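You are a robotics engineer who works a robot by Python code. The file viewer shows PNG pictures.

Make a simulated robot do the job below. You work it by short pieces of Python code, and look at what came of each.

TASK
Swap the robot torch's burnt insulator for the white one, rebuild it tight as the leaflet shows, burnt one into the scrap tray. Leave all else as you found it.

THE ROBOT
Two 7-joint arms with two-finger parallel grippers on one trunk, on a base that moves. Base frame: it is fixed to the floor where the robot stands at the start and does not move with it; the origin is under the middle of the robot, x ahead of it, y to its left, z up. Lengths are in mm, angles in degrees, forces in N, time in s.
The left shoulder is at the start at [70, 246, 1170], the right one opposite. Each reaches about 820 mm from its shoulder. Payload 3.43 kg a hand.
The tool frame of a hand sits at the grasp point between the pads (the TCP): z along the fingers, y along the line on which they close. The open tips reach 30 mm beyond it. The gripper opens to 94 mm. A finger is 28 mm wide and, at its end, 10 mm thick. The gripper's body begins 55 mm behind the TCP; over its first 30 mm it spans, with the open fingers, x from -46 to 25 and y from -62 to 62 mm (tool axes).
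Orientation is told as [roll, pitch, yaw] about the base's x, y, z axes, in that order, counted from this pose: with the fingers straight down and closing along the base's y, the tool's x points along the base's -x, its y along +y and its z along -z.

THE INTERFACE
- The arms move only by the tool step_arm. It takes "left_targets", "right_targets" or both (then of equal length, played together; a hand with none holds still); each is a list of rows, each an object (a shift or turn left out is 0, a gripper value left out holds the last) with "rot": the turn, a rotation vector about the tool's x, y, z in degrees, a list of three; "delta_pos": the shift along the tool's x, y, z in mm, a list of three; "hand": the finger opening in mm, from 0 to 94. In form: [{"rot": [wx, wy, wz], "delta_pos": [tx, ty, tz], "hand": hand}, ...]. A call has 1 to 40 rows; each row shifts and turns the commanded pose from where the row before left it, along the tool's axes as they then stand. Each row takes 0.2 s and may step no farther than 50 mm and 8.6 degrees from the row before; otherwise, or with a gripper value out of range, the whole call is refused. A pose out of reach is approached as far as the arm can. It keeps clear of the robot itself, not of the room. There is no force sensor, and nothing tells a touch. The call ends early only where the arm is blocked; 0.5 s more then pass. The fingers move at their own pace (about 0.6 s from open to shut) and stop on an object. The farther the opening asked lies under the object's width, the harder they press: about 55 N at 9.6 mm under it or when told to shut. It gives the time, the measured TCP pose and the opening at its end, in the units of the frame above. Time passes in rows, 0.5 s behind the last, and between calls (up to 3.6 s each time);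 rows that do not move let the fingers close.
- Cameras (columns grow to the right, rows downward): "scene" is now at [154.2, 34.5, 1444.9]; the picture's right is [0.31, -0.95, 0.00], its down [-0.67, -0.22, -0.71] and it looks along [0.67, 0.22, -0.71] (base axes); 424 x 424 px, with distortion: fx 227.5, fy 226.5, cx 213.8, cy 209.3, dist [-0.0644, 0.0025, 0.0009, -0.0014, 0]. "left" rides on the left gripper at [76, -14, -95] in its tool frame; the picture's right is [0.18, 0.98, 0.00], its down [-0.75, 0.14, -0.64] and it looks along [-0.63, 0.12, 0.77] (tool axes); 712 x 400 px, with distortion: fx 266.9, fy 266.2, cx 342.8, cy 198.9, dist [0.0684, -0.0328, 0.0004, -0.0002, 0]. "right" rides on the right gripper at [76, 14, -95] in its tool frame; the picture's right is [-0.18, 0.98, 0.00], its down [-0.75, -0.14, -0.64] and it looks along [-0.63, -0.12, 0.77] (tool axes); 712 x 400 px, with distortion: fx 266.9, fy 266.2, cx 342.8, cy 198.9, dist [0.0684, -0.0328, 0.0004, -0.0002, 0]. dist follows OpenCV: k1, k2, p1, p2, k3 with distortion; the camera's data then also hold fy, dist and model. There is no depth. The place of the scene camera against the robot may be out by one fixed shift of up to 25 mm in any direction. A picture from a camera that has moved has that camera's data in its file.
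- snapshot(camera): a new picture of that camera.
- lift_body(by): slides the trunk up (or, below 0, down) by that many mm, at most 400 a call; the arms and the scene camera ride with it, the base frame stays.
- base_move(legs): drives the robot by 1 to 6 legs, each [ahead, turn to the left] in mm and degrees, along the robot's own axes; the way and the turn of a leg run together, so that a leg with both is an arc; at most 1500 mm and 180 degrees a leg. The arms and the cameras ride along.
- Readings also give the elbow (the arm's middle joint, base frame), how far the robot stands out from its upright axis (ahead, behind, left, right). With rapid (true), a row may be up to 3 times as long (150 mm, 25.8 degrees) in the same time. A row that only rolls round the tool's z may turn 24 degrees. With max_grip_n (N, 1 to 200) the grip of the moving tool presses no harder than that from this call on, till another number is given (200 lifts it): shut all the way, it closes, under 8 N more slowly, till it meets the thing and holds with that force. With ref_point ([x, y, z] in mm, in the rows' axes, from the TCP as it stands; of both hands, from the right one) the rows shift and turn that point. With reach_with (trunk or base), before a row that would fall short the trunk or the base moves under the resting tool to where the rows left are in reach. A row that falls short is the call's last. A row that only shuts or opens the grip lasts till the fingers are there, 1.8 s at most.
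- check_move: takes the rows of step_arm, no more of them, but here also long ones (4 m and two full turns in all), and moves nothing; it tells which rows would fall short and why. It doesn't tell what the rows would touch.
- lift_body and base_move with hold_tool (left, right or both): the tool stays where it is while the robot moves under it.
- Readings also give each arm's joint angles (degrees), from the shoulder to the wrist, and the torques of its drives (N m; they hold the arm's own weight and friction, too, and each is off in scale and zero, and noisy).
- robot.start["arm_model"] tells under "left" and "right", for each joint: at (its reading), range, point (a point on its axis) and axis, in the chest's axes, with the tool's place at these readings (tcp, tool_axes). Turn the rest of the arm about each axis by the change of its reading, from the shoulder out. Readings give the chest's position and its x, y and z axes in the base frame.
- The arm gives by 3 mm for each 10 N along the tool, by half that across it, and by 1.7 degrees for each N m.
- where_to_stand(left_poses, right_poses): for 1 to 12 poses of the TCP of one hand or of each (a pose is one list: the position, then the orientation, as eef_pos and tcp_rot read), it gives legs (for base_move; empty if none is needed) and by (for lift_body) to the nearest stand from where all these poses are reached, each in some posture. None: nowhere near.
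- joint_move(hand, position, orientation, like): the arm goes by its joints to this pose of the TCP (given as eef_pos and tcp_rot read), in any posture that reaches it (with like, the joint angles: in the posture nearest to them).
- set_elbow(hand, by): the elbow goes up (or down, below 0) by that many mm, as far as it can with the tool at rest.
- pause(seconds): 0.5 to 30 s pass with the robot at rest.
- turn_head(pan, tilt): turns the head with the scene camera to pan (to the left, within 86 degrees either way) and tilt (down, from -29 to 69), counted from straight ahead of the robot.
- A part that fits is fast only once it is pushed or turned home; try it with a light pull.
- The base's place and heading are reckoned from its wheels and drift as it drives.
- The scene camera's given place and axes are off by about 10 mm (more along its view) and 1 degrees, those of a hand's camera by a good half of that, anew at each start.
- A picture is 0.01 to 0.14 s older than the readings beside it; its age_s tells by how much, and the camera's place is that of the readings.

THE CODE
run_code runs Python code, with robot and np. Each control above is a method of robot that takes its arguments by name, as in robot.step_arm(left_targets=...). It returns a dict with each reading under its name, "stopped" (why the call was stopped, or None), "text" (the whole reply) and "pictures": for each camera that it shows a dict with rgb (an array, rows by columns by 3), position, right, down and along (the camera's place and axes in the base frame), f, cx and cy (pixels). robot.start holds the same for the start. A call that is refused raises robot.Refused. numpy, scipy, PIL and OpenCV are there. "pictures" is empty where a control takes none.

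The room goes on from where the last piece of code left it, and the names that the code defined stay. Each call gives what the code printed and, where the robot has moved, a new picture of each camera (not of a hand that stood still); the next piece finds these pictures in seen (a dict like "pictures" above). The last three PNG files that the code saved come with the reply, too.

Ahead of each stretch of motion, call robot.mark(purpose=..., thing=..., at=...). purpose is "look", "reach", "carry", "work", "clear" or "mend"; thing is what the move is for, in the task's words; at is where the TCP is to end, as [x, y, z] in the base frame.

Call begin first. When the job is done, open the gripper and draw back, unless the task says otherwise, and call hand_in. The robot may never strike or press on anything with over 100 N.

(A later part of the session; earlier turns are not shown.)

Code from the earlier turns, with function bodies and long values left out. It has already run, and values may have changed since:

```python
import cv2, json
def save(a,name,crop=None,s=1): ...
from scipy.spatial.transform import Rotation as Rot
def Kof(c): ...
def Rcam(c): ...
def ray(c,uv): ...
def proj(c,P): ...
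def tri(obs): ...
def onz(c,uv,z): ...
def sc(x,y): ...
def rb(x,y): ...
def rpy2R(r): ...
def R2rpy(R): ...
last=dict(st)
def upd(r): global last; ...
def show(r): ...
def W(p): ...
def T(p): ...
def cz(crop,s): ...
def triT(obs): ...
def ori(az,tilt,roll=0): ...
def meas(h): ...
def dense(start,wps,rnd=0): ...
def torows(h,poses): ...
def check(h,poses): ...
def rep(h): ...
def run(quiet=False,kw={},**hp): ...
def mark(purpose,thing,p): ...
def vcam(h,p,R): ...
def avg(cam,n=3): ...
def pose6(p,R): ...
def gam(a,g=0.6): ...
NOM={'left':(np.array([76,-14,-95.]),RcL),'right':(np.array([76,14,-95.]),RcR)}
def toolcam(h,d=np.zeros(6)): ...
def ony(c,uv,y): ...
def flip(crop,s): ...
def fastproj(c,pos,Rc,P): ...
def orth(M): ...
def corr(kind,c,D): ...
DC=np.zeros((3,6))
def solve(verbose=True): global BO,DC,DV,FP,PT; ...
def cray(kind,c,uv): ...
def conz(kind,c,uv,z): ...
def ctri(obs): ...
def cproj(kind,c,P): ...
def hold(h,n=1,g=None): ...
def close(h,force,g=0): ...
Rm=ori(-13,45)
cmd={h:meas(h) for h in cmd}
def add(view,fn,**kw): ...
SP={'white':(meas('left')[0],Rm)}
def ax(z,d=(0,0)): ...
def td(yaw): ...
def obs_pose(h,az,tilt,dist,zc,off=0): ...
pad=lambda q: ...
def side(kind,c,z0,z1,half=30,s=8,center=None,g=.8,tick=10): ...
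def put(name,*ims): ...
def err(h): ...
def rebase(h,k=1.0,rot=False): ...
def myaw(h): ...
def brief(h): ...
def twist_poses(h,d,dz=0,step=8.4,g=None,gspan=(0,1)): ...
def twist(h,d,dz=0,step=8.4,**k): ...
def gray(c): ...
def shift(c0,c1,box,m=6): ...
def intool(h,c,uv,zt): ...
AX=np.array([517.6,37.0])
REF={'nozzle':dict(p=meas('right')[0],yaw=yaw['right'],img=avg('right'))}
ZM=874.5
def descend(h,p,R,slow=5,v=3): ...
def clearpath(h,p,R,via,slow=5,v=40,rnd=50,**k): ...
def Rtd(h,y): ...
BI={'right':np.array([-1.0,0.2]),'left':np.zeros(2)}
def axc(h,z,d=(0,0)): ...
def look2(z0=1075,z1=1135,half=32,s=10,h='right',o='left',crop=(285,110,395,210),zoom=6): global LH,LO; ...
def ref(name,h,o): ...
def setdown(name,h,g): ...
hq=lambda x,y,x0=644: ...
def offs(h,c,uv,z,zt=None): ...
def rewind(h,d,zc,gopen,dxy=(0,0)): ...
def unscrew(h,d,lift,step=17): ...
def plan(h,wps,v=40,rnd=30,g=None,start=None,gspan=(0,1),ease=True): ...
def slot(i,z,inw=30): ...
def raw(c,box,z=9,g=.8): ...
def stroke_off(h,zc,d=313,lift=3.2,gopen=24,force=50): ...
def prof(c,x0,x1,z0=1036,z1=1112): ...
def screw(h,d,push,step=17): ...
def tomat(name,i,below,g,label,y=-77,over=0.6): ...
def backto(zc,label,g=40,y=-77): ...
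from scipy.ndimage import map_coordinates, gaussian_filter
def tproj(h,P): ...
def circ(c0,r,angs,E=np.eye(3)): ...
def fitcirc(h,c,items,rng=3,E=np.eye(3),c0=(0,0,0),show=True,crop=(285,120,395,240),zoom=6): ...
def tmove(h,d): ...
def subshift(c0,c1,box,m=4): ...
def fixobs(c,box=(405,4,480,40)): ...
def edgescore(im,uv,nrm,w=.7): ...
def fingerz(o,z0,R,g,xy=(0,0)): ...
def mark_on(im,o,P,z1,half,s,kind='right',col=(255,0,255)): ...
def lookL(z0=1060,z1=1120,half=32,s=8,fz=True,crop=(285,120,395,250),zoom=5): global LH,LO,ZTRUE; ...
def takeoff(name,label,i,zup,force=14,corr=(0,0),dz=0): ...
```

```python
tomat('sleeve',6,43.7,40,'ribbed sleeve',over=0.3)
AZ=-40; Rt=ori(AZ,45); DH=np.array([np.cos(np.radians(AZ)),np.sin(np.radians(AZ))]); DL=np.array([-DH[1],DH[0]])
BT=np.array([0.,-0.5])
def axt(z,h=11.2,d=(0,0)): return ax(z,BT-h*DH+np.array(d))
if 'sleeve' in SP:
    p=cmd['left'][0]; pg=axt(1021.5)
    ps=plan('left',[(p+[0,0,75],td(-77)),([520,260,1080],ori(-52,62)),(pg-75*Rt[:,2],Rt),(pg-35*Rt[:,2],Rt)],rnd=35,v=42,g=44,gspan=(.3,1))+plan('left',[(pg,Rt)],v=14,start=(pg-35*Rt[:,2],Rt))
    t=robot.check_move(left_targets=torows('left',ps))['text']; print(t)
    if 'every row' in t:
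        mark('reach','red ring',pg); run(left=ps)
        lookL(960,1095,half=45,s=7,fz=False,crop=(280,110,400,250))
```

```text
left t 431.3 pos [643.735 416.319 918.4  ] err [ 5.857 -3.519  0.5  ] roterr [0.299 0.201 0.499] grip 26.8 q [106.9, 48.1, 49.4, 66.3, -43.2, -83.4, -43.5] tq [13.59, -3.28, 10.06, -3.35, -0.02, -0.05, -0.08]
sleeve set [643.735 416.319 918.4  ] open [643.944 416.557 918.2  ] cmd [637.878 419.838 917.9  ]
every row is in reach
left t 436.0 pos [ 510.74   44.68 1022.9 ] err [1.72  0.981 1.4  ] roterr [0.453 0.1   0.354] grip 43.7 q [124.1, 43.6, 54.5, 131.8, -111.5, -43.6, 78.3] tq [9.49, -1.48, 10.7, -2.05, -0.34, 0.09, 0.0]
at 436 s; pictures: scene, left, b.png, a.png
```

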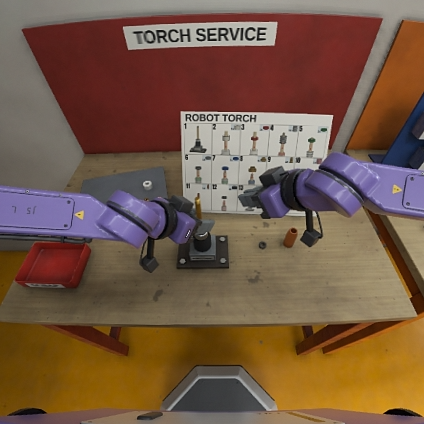

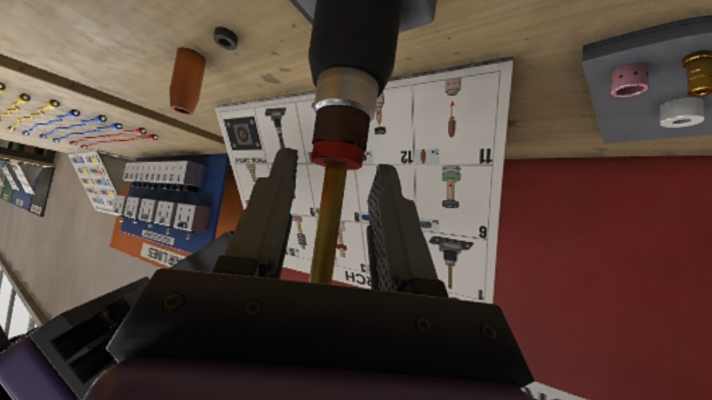

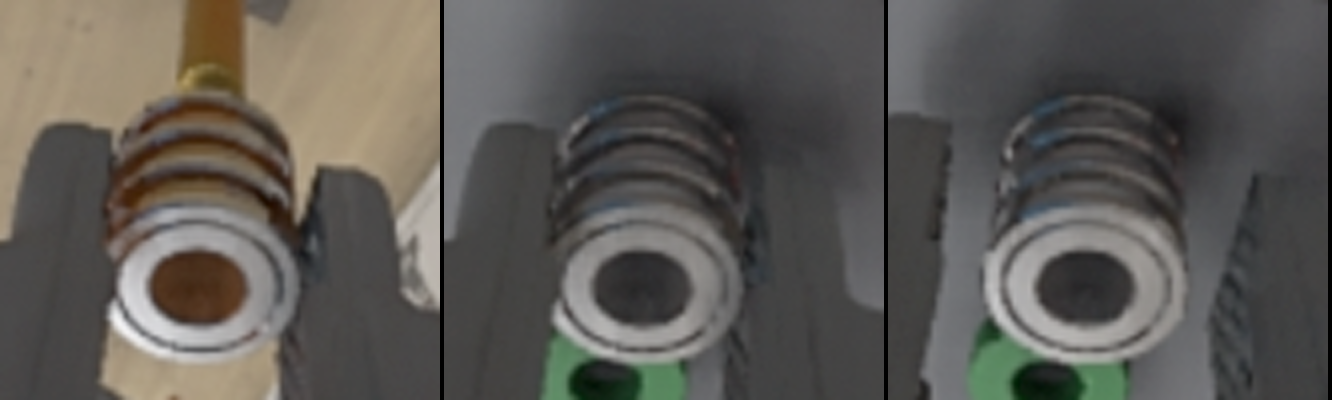

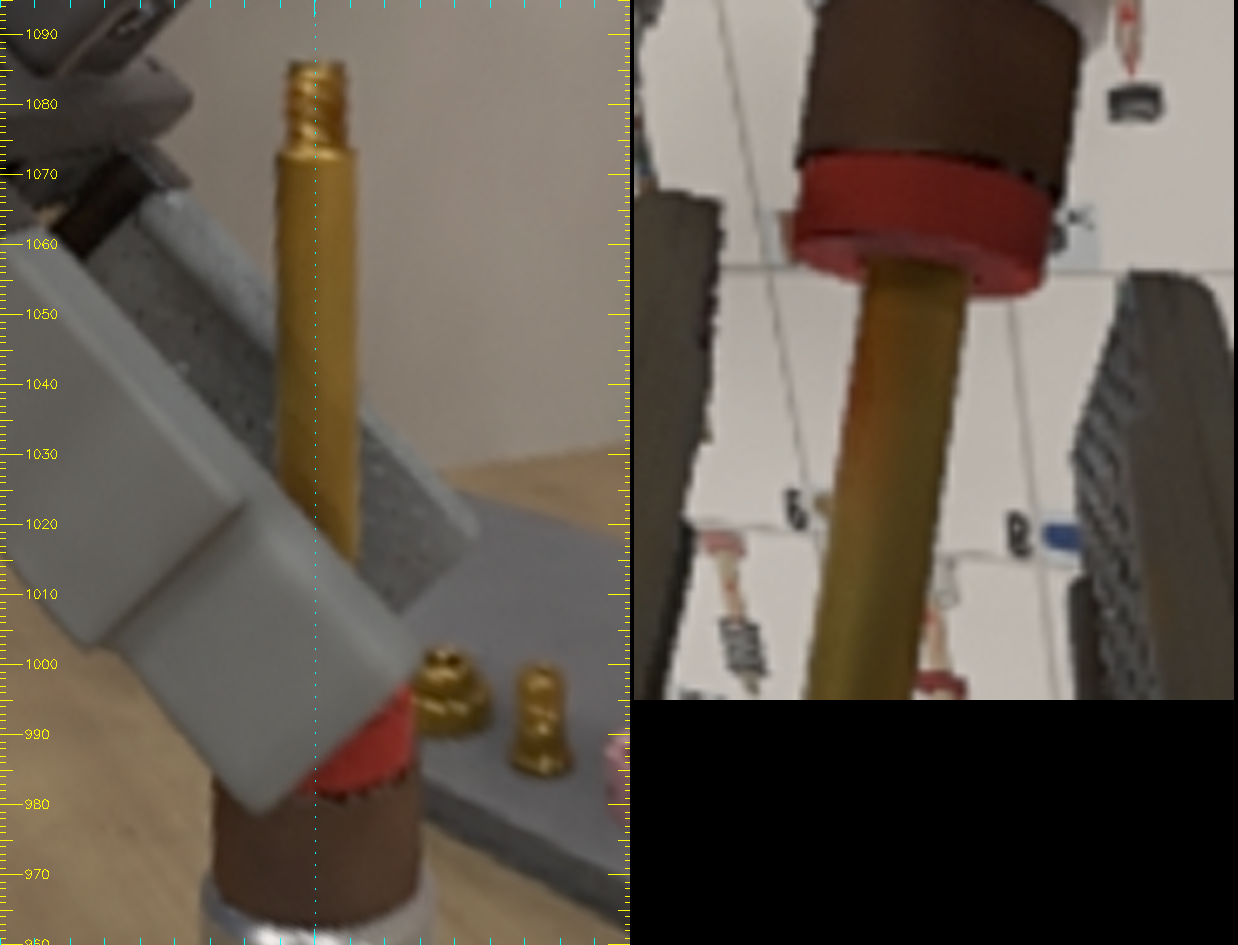

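```python
def seg(a,b,n=12): return np.linspace(a,b,n)
def polyscore(im,uv,w=.7):
    t=np.gradient(uv,axis=0); t/=np.linalg.norm(t,axis=1)[:,None]; return edgescore(im,uv,np.stack([-t[:,1],t[:,0]],1),w)
def tilt_edges(g,R,pos,p):
    t=R.T@(pos-p); sy=-np.sign(t[1]); yi=g/2+.9
    return [seg([-13.8,sy*yi,29.5],[-4,sy*yi,29.5]), seg([-13.3,sy*(yi+8),26],[-13.3,sy*(yi+8),6]), seg([13.8,-sy*yi,29.5],[-11,-sy*yi,29.5],20)]
def torch_edges(c,items):
    "items: ('side',r,z0,z1) or ('near',r,z)"
    out=[]
    return out
def fit_tilt(items,p0=None,rng=2.5,fe=(0,2)):
    "hand's true TCP from torch edges in the hand picture and finger edges in the side picture"
    R=meas('left')[1]; R=cmd['left'][1]@Rot.from_rotvec(.7*Rot.from_matrix(cmd['left'][1].T@R).as_rotvec()).as_matrix()
    p0=np.array(cmd['left'][0]) if p0 is None else p0; g=last['left_grip_width']
    ih=gaussian_filter(gam(LH['rgb'],.7).astype(float),(.5,.5,0)); io=gaussian_filter(gam(LO['rgb'],.7).astype(float),(.5,.5,0))
    cam=p0+R@NOM['left'][0]; d=AX-cam[:2]; d/=np.linalg.norm(d); a0=np.degrees(np.arctan2(-d[1],-d[0])); E=[]
    for it in items:
        if it[0]=='side':
            for sg in (1,-1): E.append(seg(ax(it[2],sg*it[1]*np.array([d[1],-d[0]])),ax(it[3],sg*it[1]*np.array([d[1],-d[0]])),16))
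        else: E.append(circ(ax(it[2]),it[1],a0+np.arange(-60,61,6.)))
    FE=[tilt_edges(g,R,corr('right',LO,DC)[0],p0)[i] for i in fe]
    pos,Rc=corr('right',LO,DC)
    sh=lambda p: sum(polyscore(ih,tproj('left',(e-p)@R)) for e in E)
    so=lambda p: sum(polyscore(io,fastproj(LO,pos,Rc,p+e@R.T)) for e in FE)
    H=np.r_[DH,0];Y=np.r_[DL,0];Z=np.array([0,0,1.]); p=p0.copy()
    for st_,r_ in ((.5,rng),(.1,.5)):
        g_=np.arange(-r_,r_+.01,st_)
        _,y,z=max((sh(p+y*Y+z*Z),y,z) for y in g_ for z in g_); p=p+y*Y+z*Z
        _,h=max((so(p+h*H),h) for h in np.arange(-4,4,.1)); p=p+h*H
    a=side('right',LO,p[2]-55,p[2]+25,40,8)
    for e in FE: mark_on(a,LO,p+e@R.T,p[2]+25,40,8)
    crop=(280,90,400,215);zoom=5;v=cv2.resize(gam(LH['rgb'],.7)[crop[1]:crop[3],crop[0]:crop[2]],None,fx=zoom,fy=zoom,interpolation=cv2.INTER_CUBIC)
    for e in E:
        for u in tproj('left',(e-p)@R): cv2.circle(v,(int((u[0]-crop[0]+.5)*zoom),int((u[1]-crop[1]+.5)*zoom)),1,(255,0,255),-1)
    put('c.png',a,v)
    print('true TCP z %.1f; axis ahead h %.1f, to the left %.1f; true-cmd'%(p[2],(AX-p[:2])@DH,(AX-p[:2])@DL),(p-cmd['left'][0]).round(1),'read-cmd',err('left').round(1)); return p
pt=fit_tilt([('side',5.6,1005,1040),('near',15,970),('near',13.7,988.3)])
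```

```text
true TCP z 1022.5; axis ahead h 10.0, to the left -0.8; true-cmd [1.5 0.3 1. ] read-cmd [1.7 1.  1.4]
at 436 s; pictures: c.png
```

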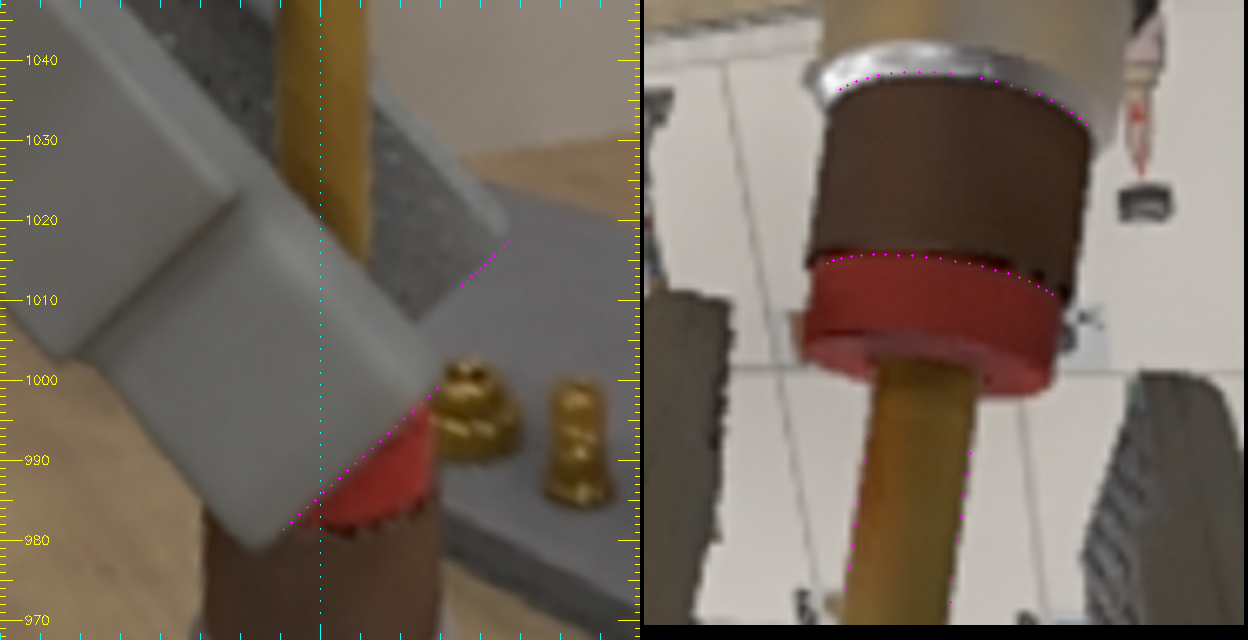

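```python
BT=BT-1.0*DH-0.8*DL
mark('reach','red ring',axt(1020.5))
run(quiet=True,kw=dict(max_grip_n=20),left=[(axt(1019.7),Rt,None),(axt(1019.7),Rt,0)]); ref('red','left','right'); print(last['left_grip_width'])
lookL(960,1095,half=45,s=7,fz=False,crop=(280,110,400,250))
pt=fit_tilt([('side',5.6,1010,1040),('near',15,970.4),('near',13.7,988.5)]); REF['red']['true']=pt
```

```text
27.1
true TCP z 1021.2; axis ahead h 10.7, to the left -0.0; true-cmd [1.7 0.1 1.5] read-cmd [ 1.8 -0.3  2.3]
at 438 s; pictures: scene, left, a.png, c.png
```

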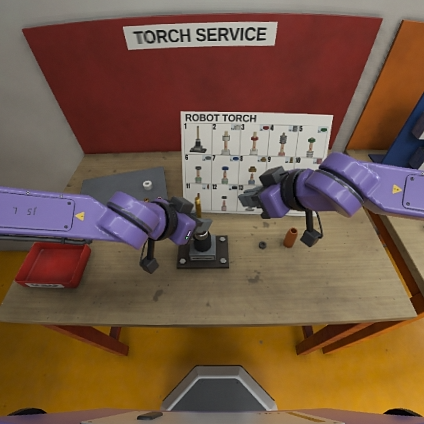

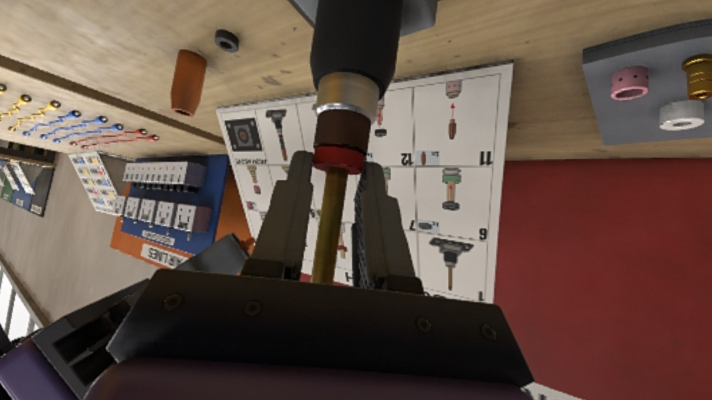

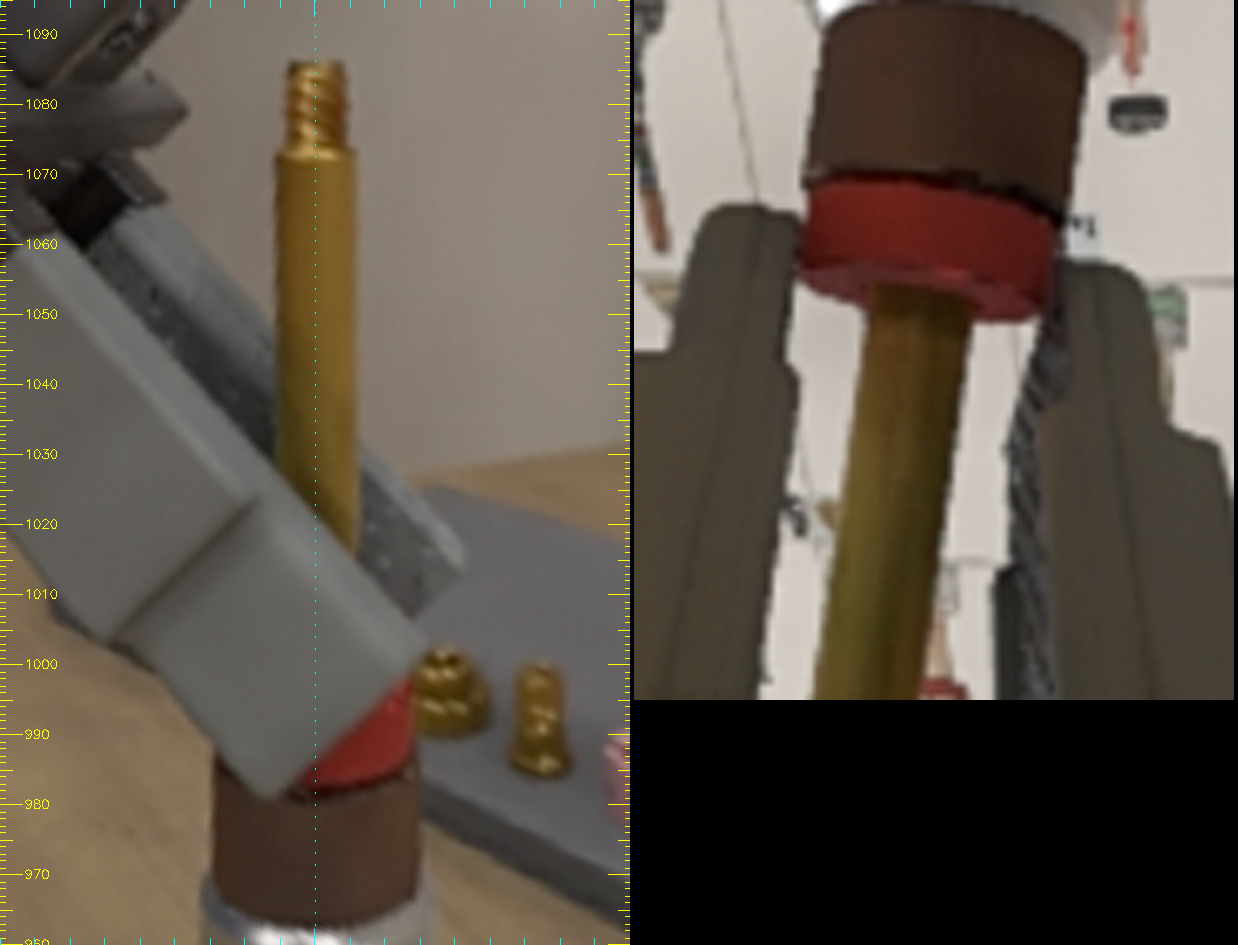

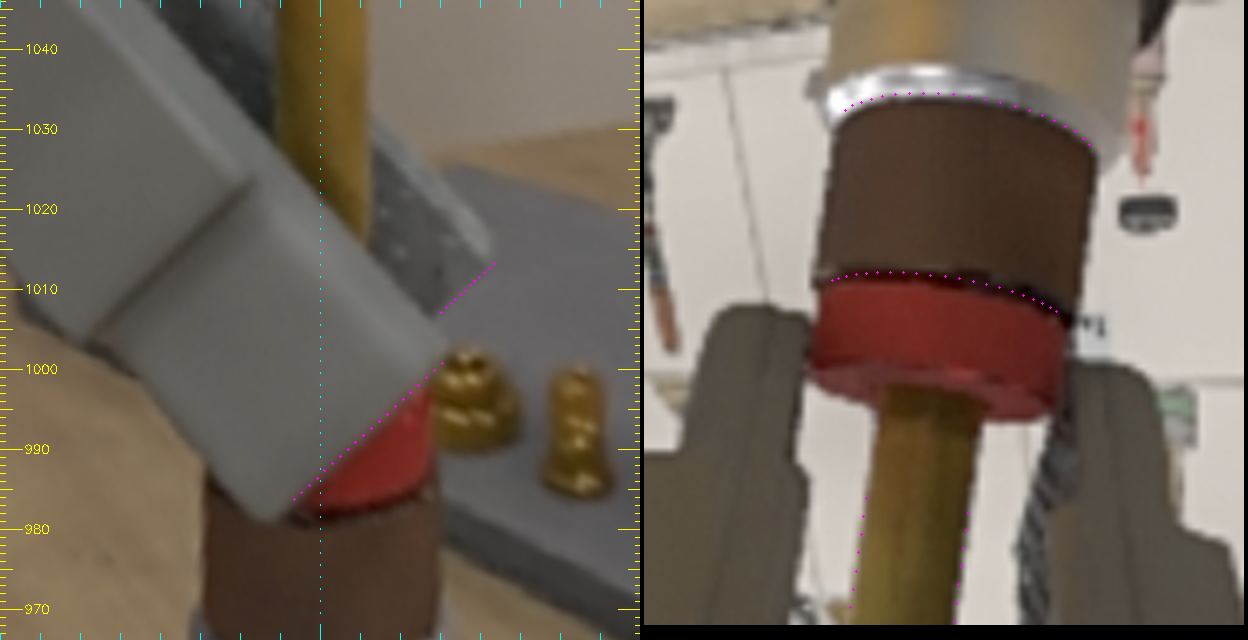

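```python
mark('carry','red ring',[745,320,906])
run(left=plan('left',[(axt(1128),Rt)],v=12))
lookL(1040,1118,half=45,s=7,fz=False,crop=(280,90,400,215)); REF['red']['up']=LH; REF['red']['upo']=LO; REF['red']['upcmd']=cmd['left'][0].copy()
```

```text
left t 440.3 pos [ 508.076   44.286 1128.4  ] err [0.336 0.556 0.4  ] roterr [0.382 0.2   0.283] grip 27.2 q [139.0, 45.2, 59.7, 129.1, -80.0, -47.5, 61.5] tq [9.52, -1.59, 10.16, -4.52, -0.2, 0.1, -0.09]
at 440 s; pictures: scene, left, a.png
```

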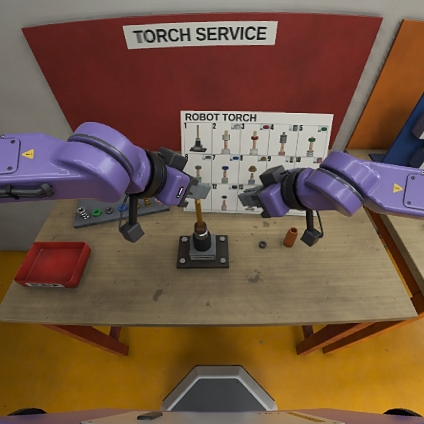

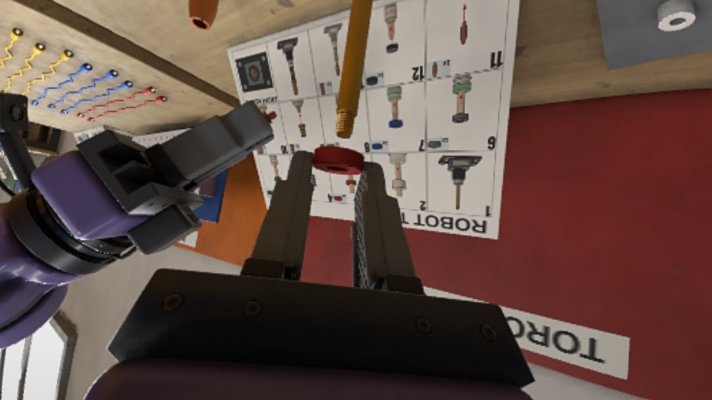

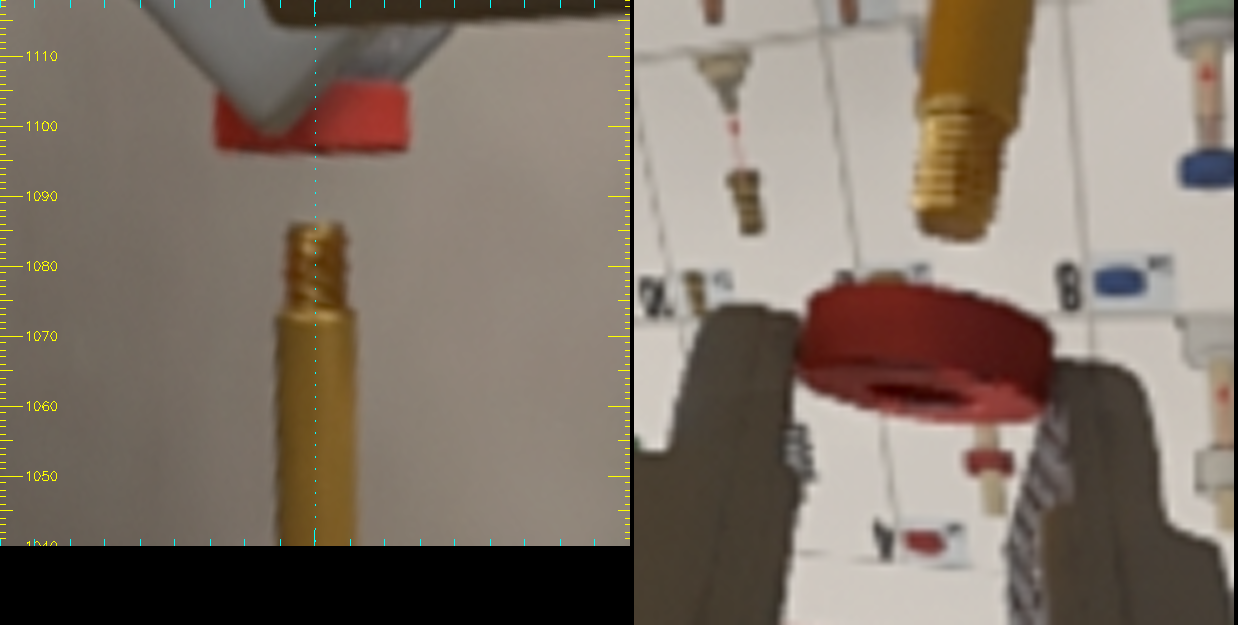

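```python
pr_=np.array([741,318,ZM+31.7-0.4])
ps=clearpath('left',pr_,Rm,[(axt(1133)+[15,90,0],ori(-33,45)),(pr_+[-15,0,85],Rm)])
t=robot.check_move(left_targets=torows('left',ps))['text']; print(t)
if 'every row' in t:
    mark('carry','red ring',pr_); run(left=ps)
    mark('clear','red ring',pr_+[0,0,60]); setdown('red','left',44)
    put('b.png',*[cv2.resize(gam(c['rgb'],.7)[120:200,285:395],None,fx=4,fy=4,interpolation=cv2.INTER_CUBIC) for c in (REF['red']['up'],SP['red']['img'],SP['red']['img_open'])])
    pg=axt(1003.0)
    ps=plan('left',[(pr_+[-25,6,70],Rm),([500,200,1050],ori(-36,45)),(pg-85*Rt[:,2],Rt),(pg-35*Rt[:,2],Rt)],rnd=35,v=42,g=46,gspan=(.3,1))+plan('left',[(pg,Rt)],v=14,start=(pg-35*Rt[:,2],Rt))
    t=robot.check_move(left_targets=torows('left',ps))['text']; print(t)
    if 'every row' in t:
        mark('reach','burnt insulator',pg); run(left=ps)
        lookL(945,1095,half=45,s=6,fz=False,crop=(280,90,400,230))
        pt=fit_tilt([('side',5.6,1000,1030),('near',15,970.4),('near',16.5,948)][:2])
```

```text
every row is in reach
left t 443.8 pos [744.51  316.433 906.7  ] err [ 3.51  -1.567  0.9  ] roterr [ 0.466 -0.     0.566] grip 27.2 q [102.5, 46.6, 48.1, 78.4, -93.3, -20.3, 36.7] tq [12.96, -2.23, 9.67, -2.62, -0.1, 0.28, -0.02]
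red set [744.51  316.433 906.7  ] open [744.97  316.238 905.2  ] cmd [741.  318.  905.8]
every row is in reach
left t 448.7 pos [ 510.234   43.483 1004.3  ] err [ 2.494 -0.246  1.3  ] roterr [ 0.466 -0.     0.566] grip 45.4 q [120.5, 44.0, 55.2, 131.9, -115.5, -44.6, 80.0] tq [9.45, -1.43, 10.41, -1.56, -0.34, 0.0, -0.03]
true TCP z 1004.5; axis ahead h 10.0, to the left -0.5; true-cmd [2.5 0.1 1.5] read-cmd [ 2.5 -0.2  1.3]
at 449 s; pictures: scene, left, b.png, a.png, c.png
```

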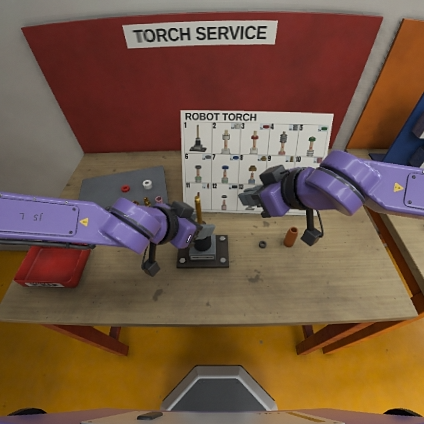

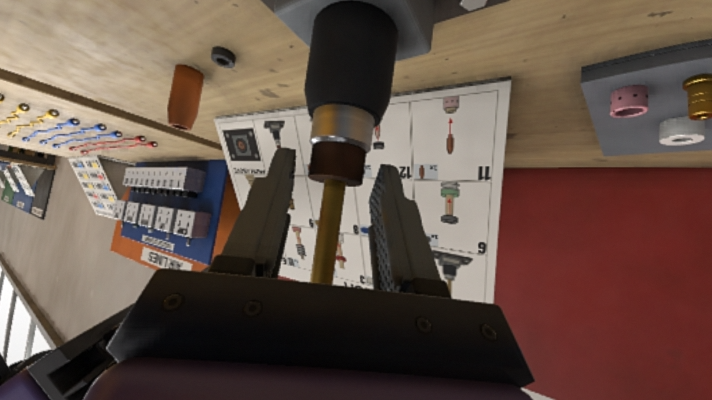

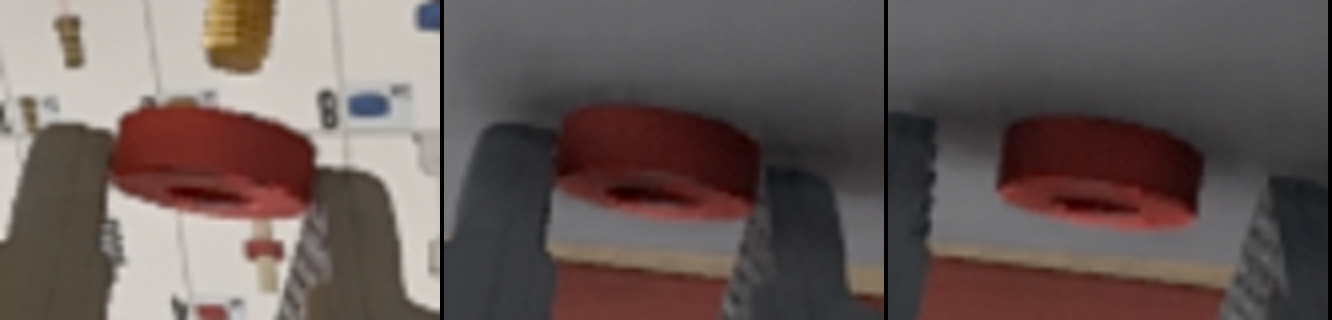

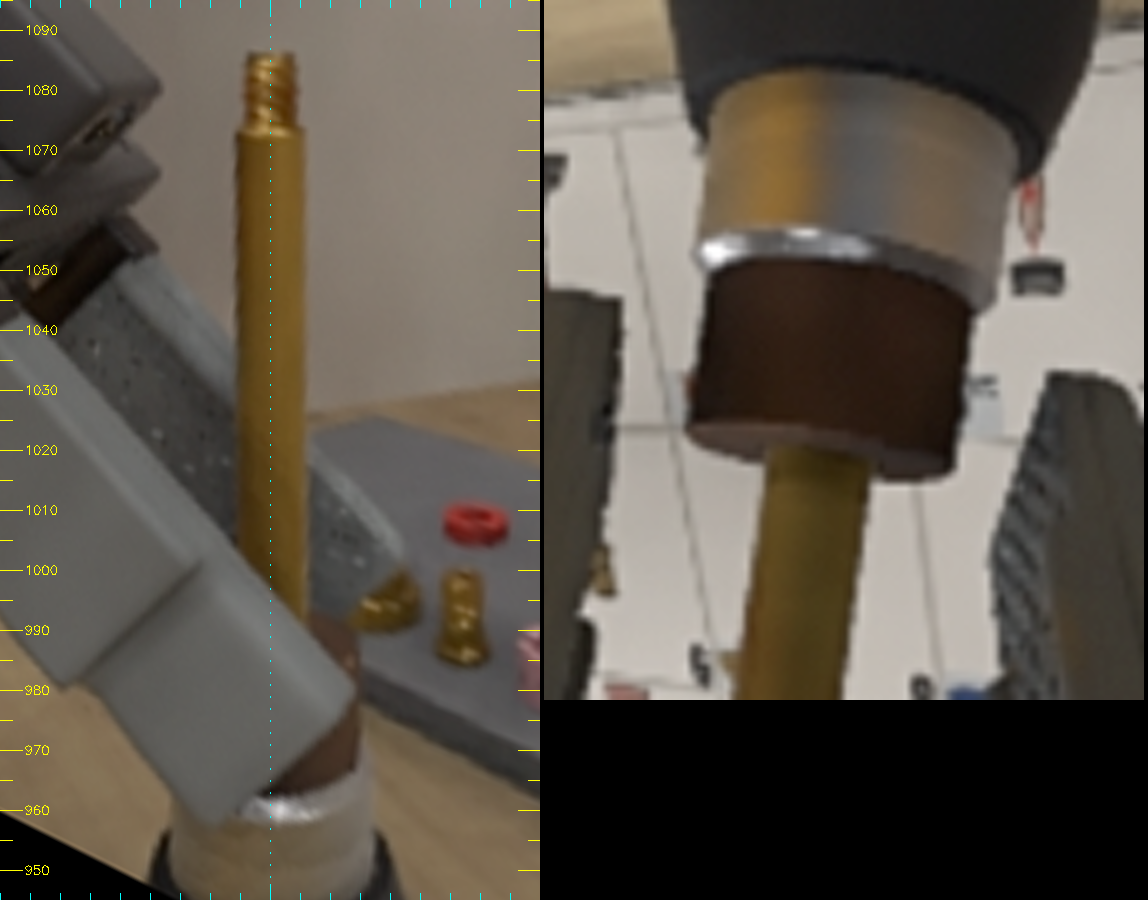

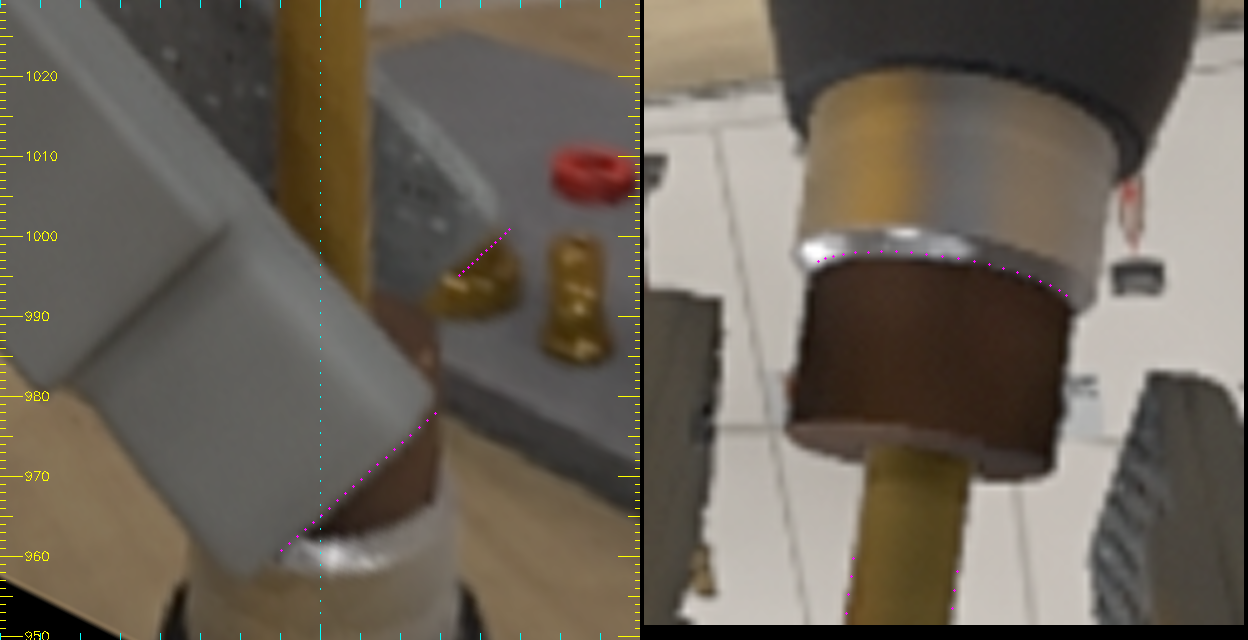

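```python
lookL(950,1040,half=45,s=6,fz=False,crop=(270,90,410,230),zoom=4)
S0=avg('scene'); save(gam(S0['rgb'],.8),'b.png',s=2.4)
save(gam(LH['rgb'],.8),'c.png',s=1.6)
rep('left');rep('right')
print(REF['red']['true'],REF['red']['cmd'],REF['red']['upcmd'])
```

```text
left t 448.7 pos [ 510.234   43.483 1004.3  ] err [ 2.494 -0.246  1.3  ] roterr [ 0.466 -0.     0.566] grip 45.4 q [120.5, 44.0, 55.2, 131.9, -115.5, -44.6, 80.0] tq [9.45, -1.43, 10.41, -1.56, -0.34, 0.0, -0.03]
right t 448.7 pos [ 527.844  -80.328 1076.5  ] err [ 2.005 -1.202 -0.293] roterr [-0.466 -0.1   -0.341] grip 8.2 q [119.2, 57.7, 67.3, 130.1, 64.1, 47.7, -154.9] tq [10.43, -0.88, 9.38, -1.49, -0.37, -0.54, -0.02]
[ 509.431   43.877 1021.2  ] [ 507.74    43.729 1019.7  ] [ 507.74    43.729 1128.   ]
at 449 s; pictures: a.png, b.png, c.png
```

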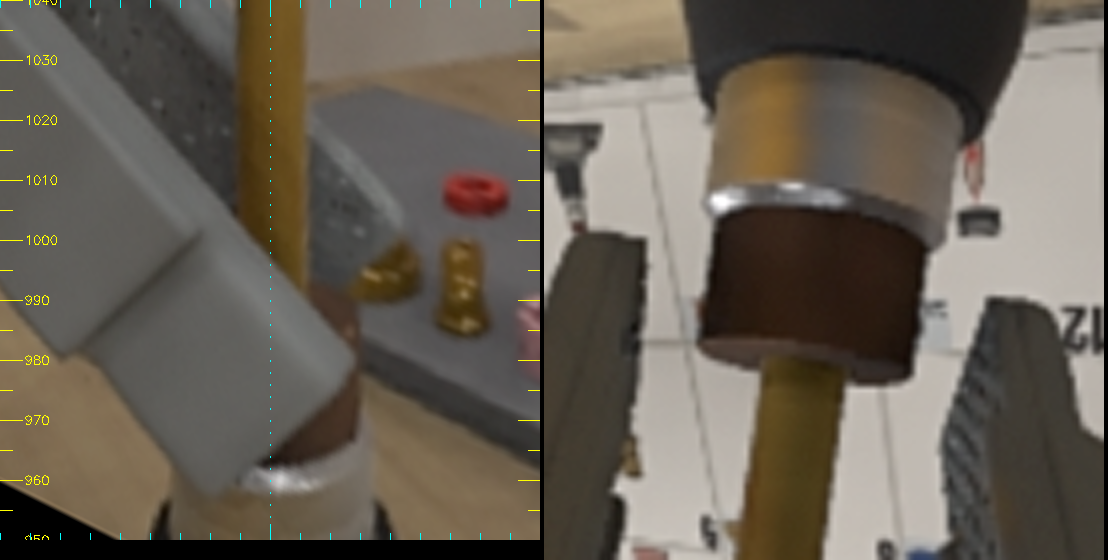

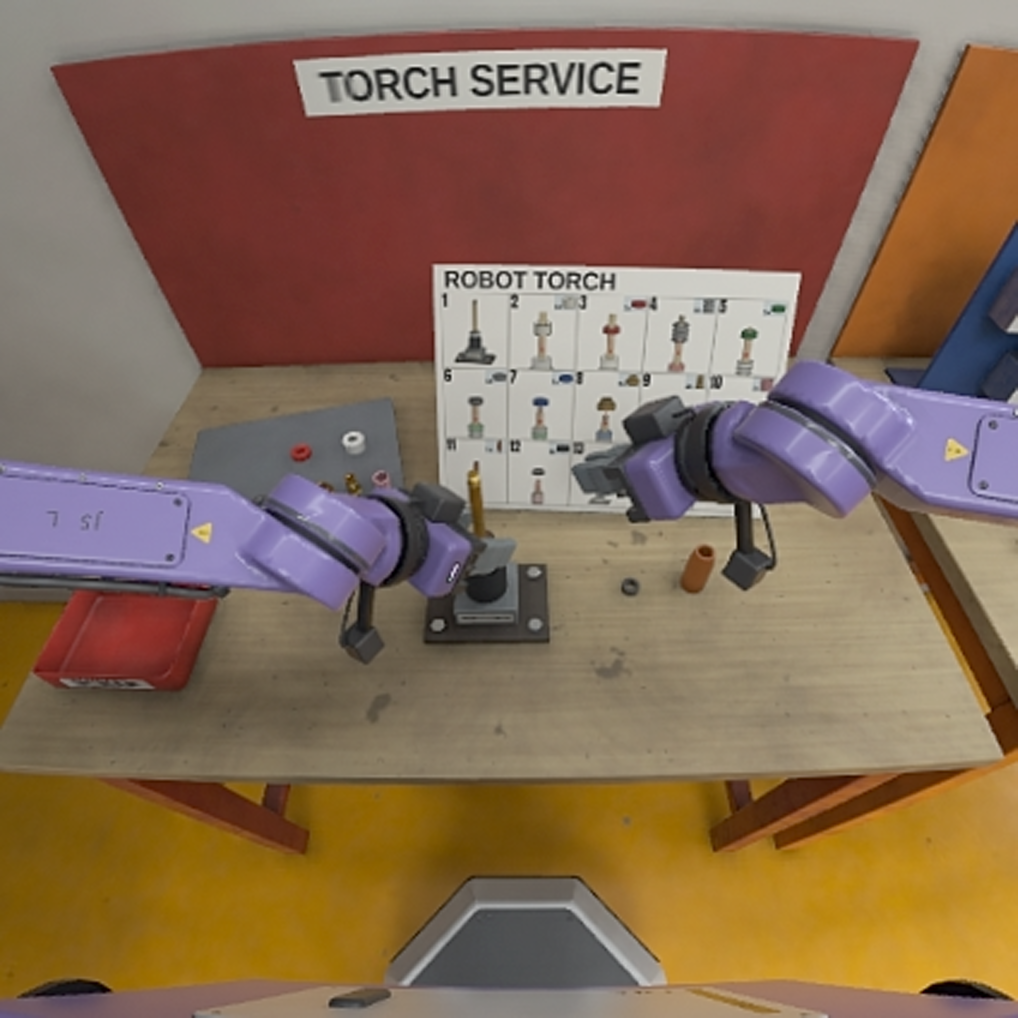

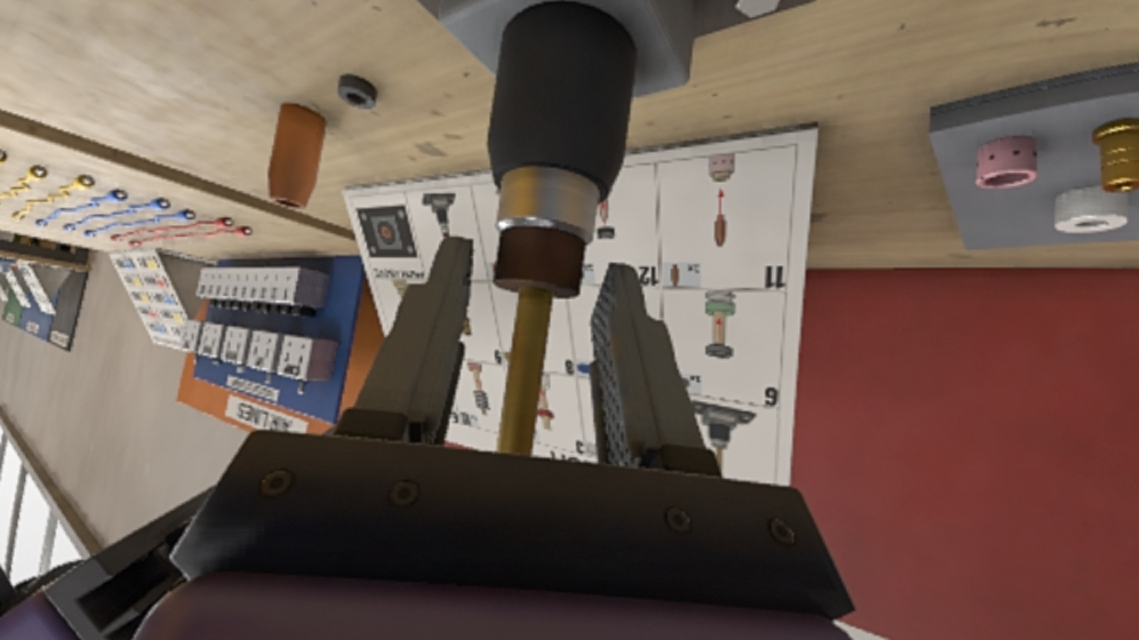

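```python
mark('carry','burnt insulator',axt(1147))
run(quiet=True,kw=dict(max_grip_n=20),left=hold('left',1,0)); rep('left'); ref('burnt','left','right')
w=last['left_grip_width']
if 26.5<w<30.5:
    run(left=plan('left',[(axt(1147),Rt)],v=13))
    lookL(985,1135,half=45,s=5,fz=False,crop=(280,90,400,215)); REF['burnt']['up']=LH; REF['burnt']['upo']=LO; REF['burnt']['upcmd']=cmd['left'][0].copy()
    put('b.png',*[cv2.resize(gam(c['rgb'],.7)[90:215,280:400],None,fx=5,fy=5,interpolation=cv2.INTER_CUBIC) for c in (REF['burnt']['img'],LH)])
```

```text
left t 450.6 pos [ 509.788   43.454 1005.1  ] err [ 2.048 -0.275  2.1  ] roterr [ 0.566 -0.     0.566] grip 29.0 q [120.5, 43.9, 55.2, 131.7, -115.3, -44.5, 79.8] tq [9.61, -1.44, 10.59, -1.72, -0.38, 0.02, -0.03]
left t 453.7 pos [ 509.338   44.187 1147.6  ] err [1.597 0.458 0.6  ] roterr [0.494 0.2   0.496] grip 29.0 q [138.2, 46.3, 63.4, 127.7, -75.6, -51.2, 59.3] tq [9.17, -1.92, 10.56, -4.64, -0.21, 0.11, -0.12]
at 454 s; pictures: scene, left, a.png, b.png
```

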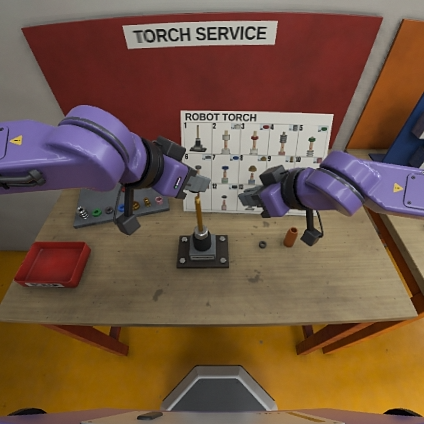

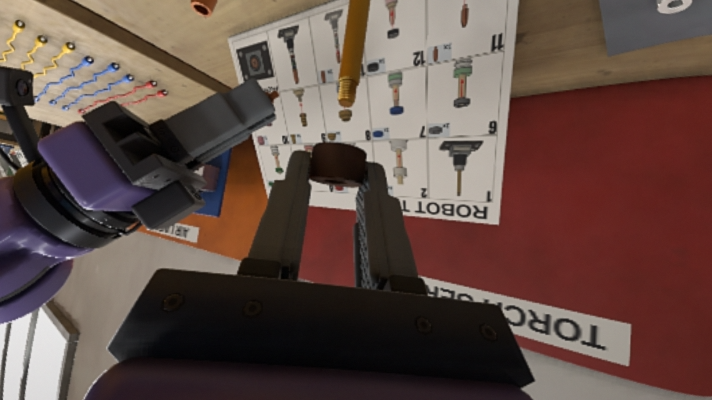

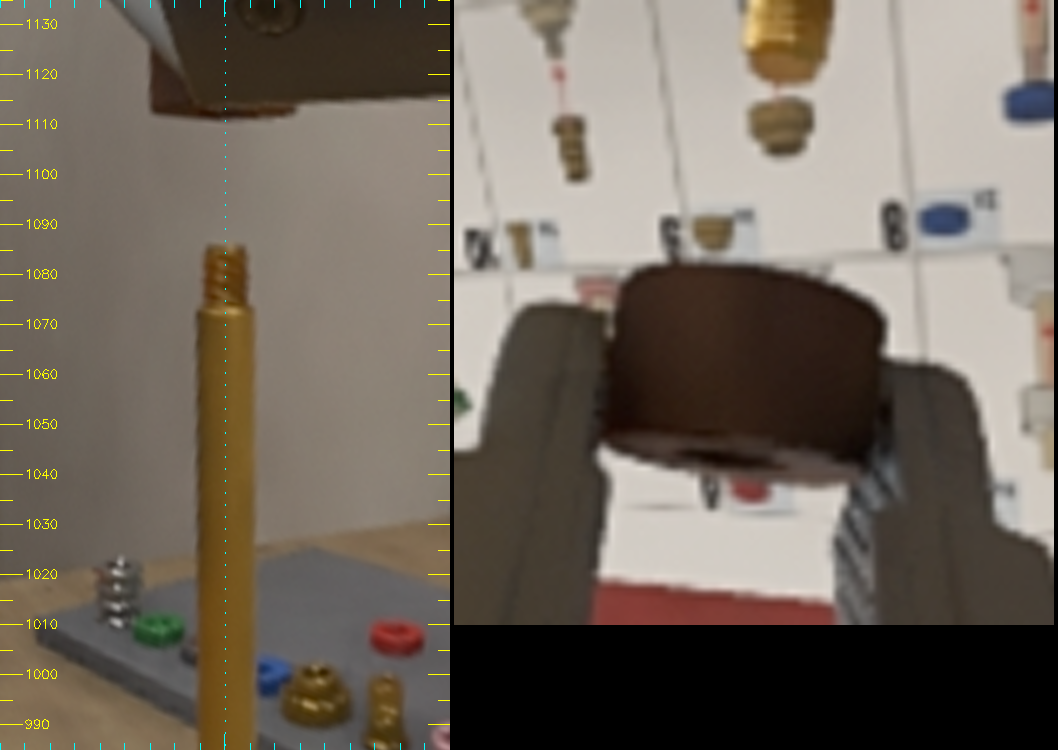

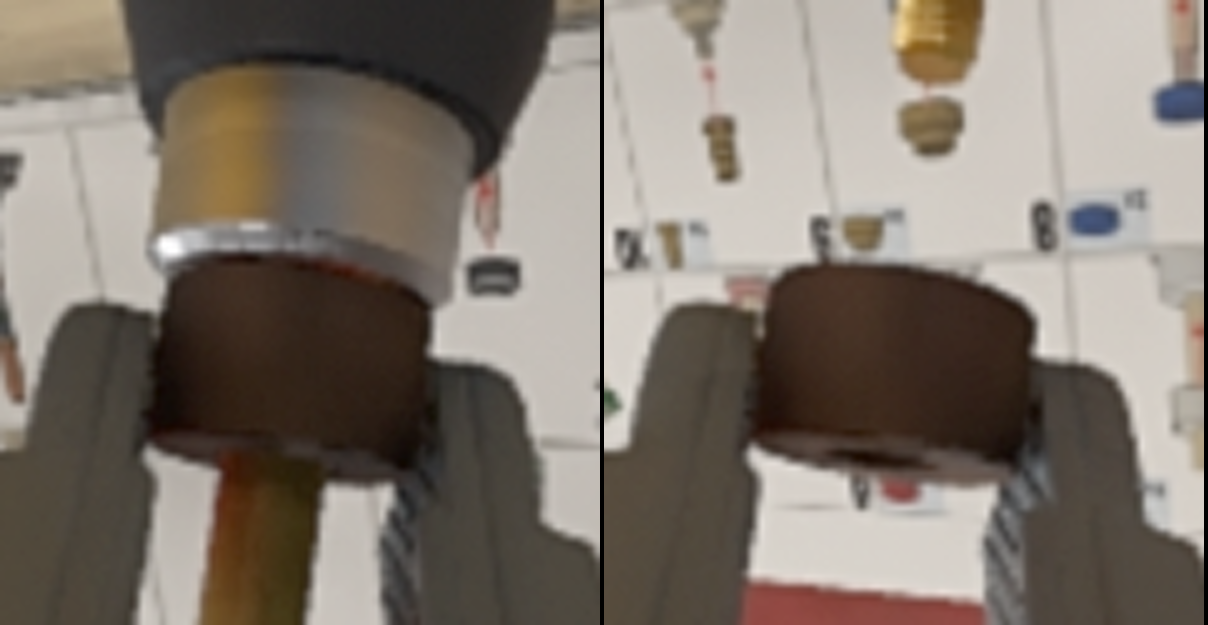

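```python
S1=avg('scene'); save(gam(S1['rgb'],.8),'a.png',crop=(0,225,110,305),s=9)
for uv in [(29.5,242.5),(84,241.5),(76,285.5),(14.5,284)]:
    print(uv,conz('scene',S1,uv,895).round(0))
for az in (-40,-25,-13,0):
    R=ori(az,45); hd=np.array([np.cos(np.radians(az)),np.sin(np.radians(az)),0]); p=np.array([478,435,898.])-11*hd
    ps=clearpath('left',p,R,[(np.array([500,170,1140.]),Rt),(p+[0,-30,150],R),(p+[0,0,70],R)])
    print(az,len(ps),robot.check_move(left_targets=torows('left',ps))['text'][:400], (p+R@NOM['left'][0]).round())
```

```text
(29.5, 242.5) [527. 537. 895.]
(84, 241.5) [531. 371. 895.]
(76, 285.5) [403. 346. 895.]
(14.5, 284) [403. 514. 895.]
-40 17 every row is in reach [368. 509. 911.]
-25 17 every row is in reach [353. 478. 911.]
-13 17 every row is in reach [346. 451. 911.]
0 17 every row is in reach [346. 421. 911.]
at 454 s; pictures: scene, a.png
```

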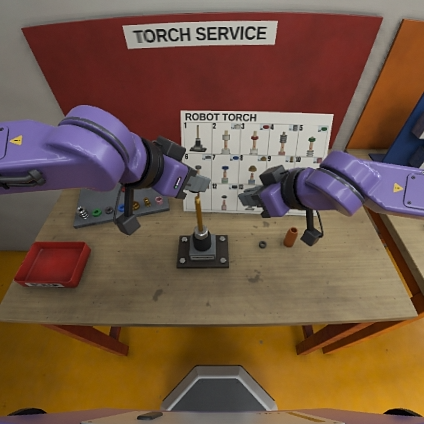

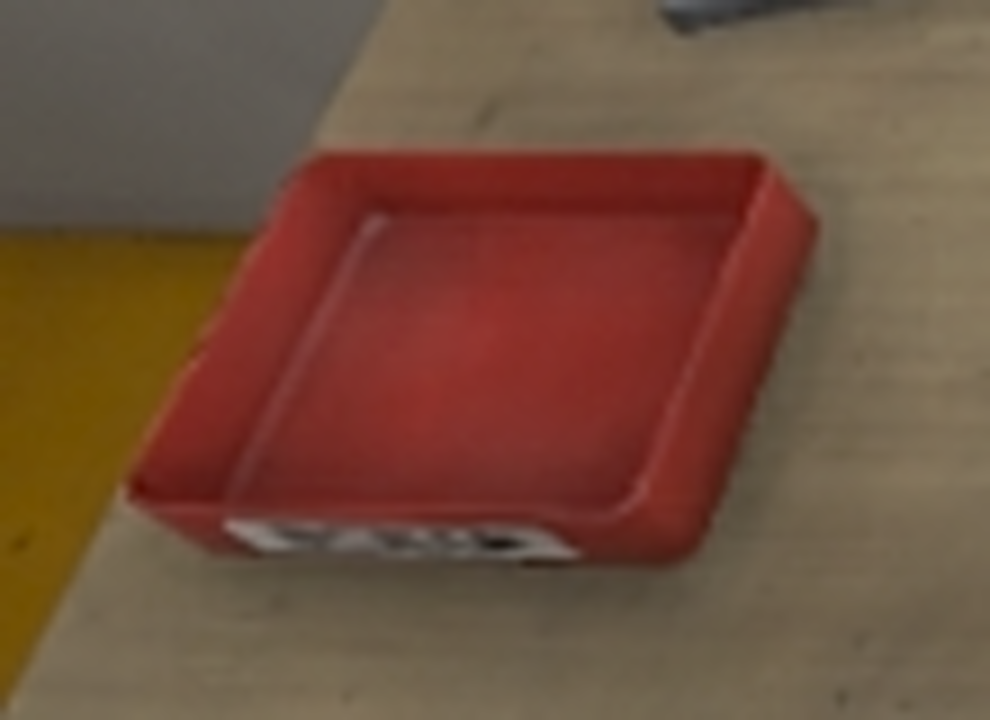

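```python
hm=np.array([np.cos(np.radians(-13)),np.sin(np.radians(-13)),0]); pS=np.array([462,438,898.3])-11*hm
mark('carry','burnt insulator to the scrap tray',pS)
run(left=plan('left',[(np.array([495,170,1135.]),ori(-33,45)),(pS+[0,-40,160],Rm),(pS+[0,0,60],Rm)],v=44,rnd=60))
c=avg('left'); save(gam(c['rgb'],.8)[::-1,::-1],'a.png',s=2); CT=c
```

```text
left t 456.9 pos [456.403 443.128 959.   ] err [5.121 2.653 0.7  ] roterr [ 0.554 -0.099  0.353] grip 29.0 q [134.5, 135.2, 48.9, 130.6, -88.8, -70.7, 7.8] tq [1.89, -6.63, 9.54, 3.65, 0.01, 0.53, -0.09]
at 457 s; pictures: scene, left, a.png
```

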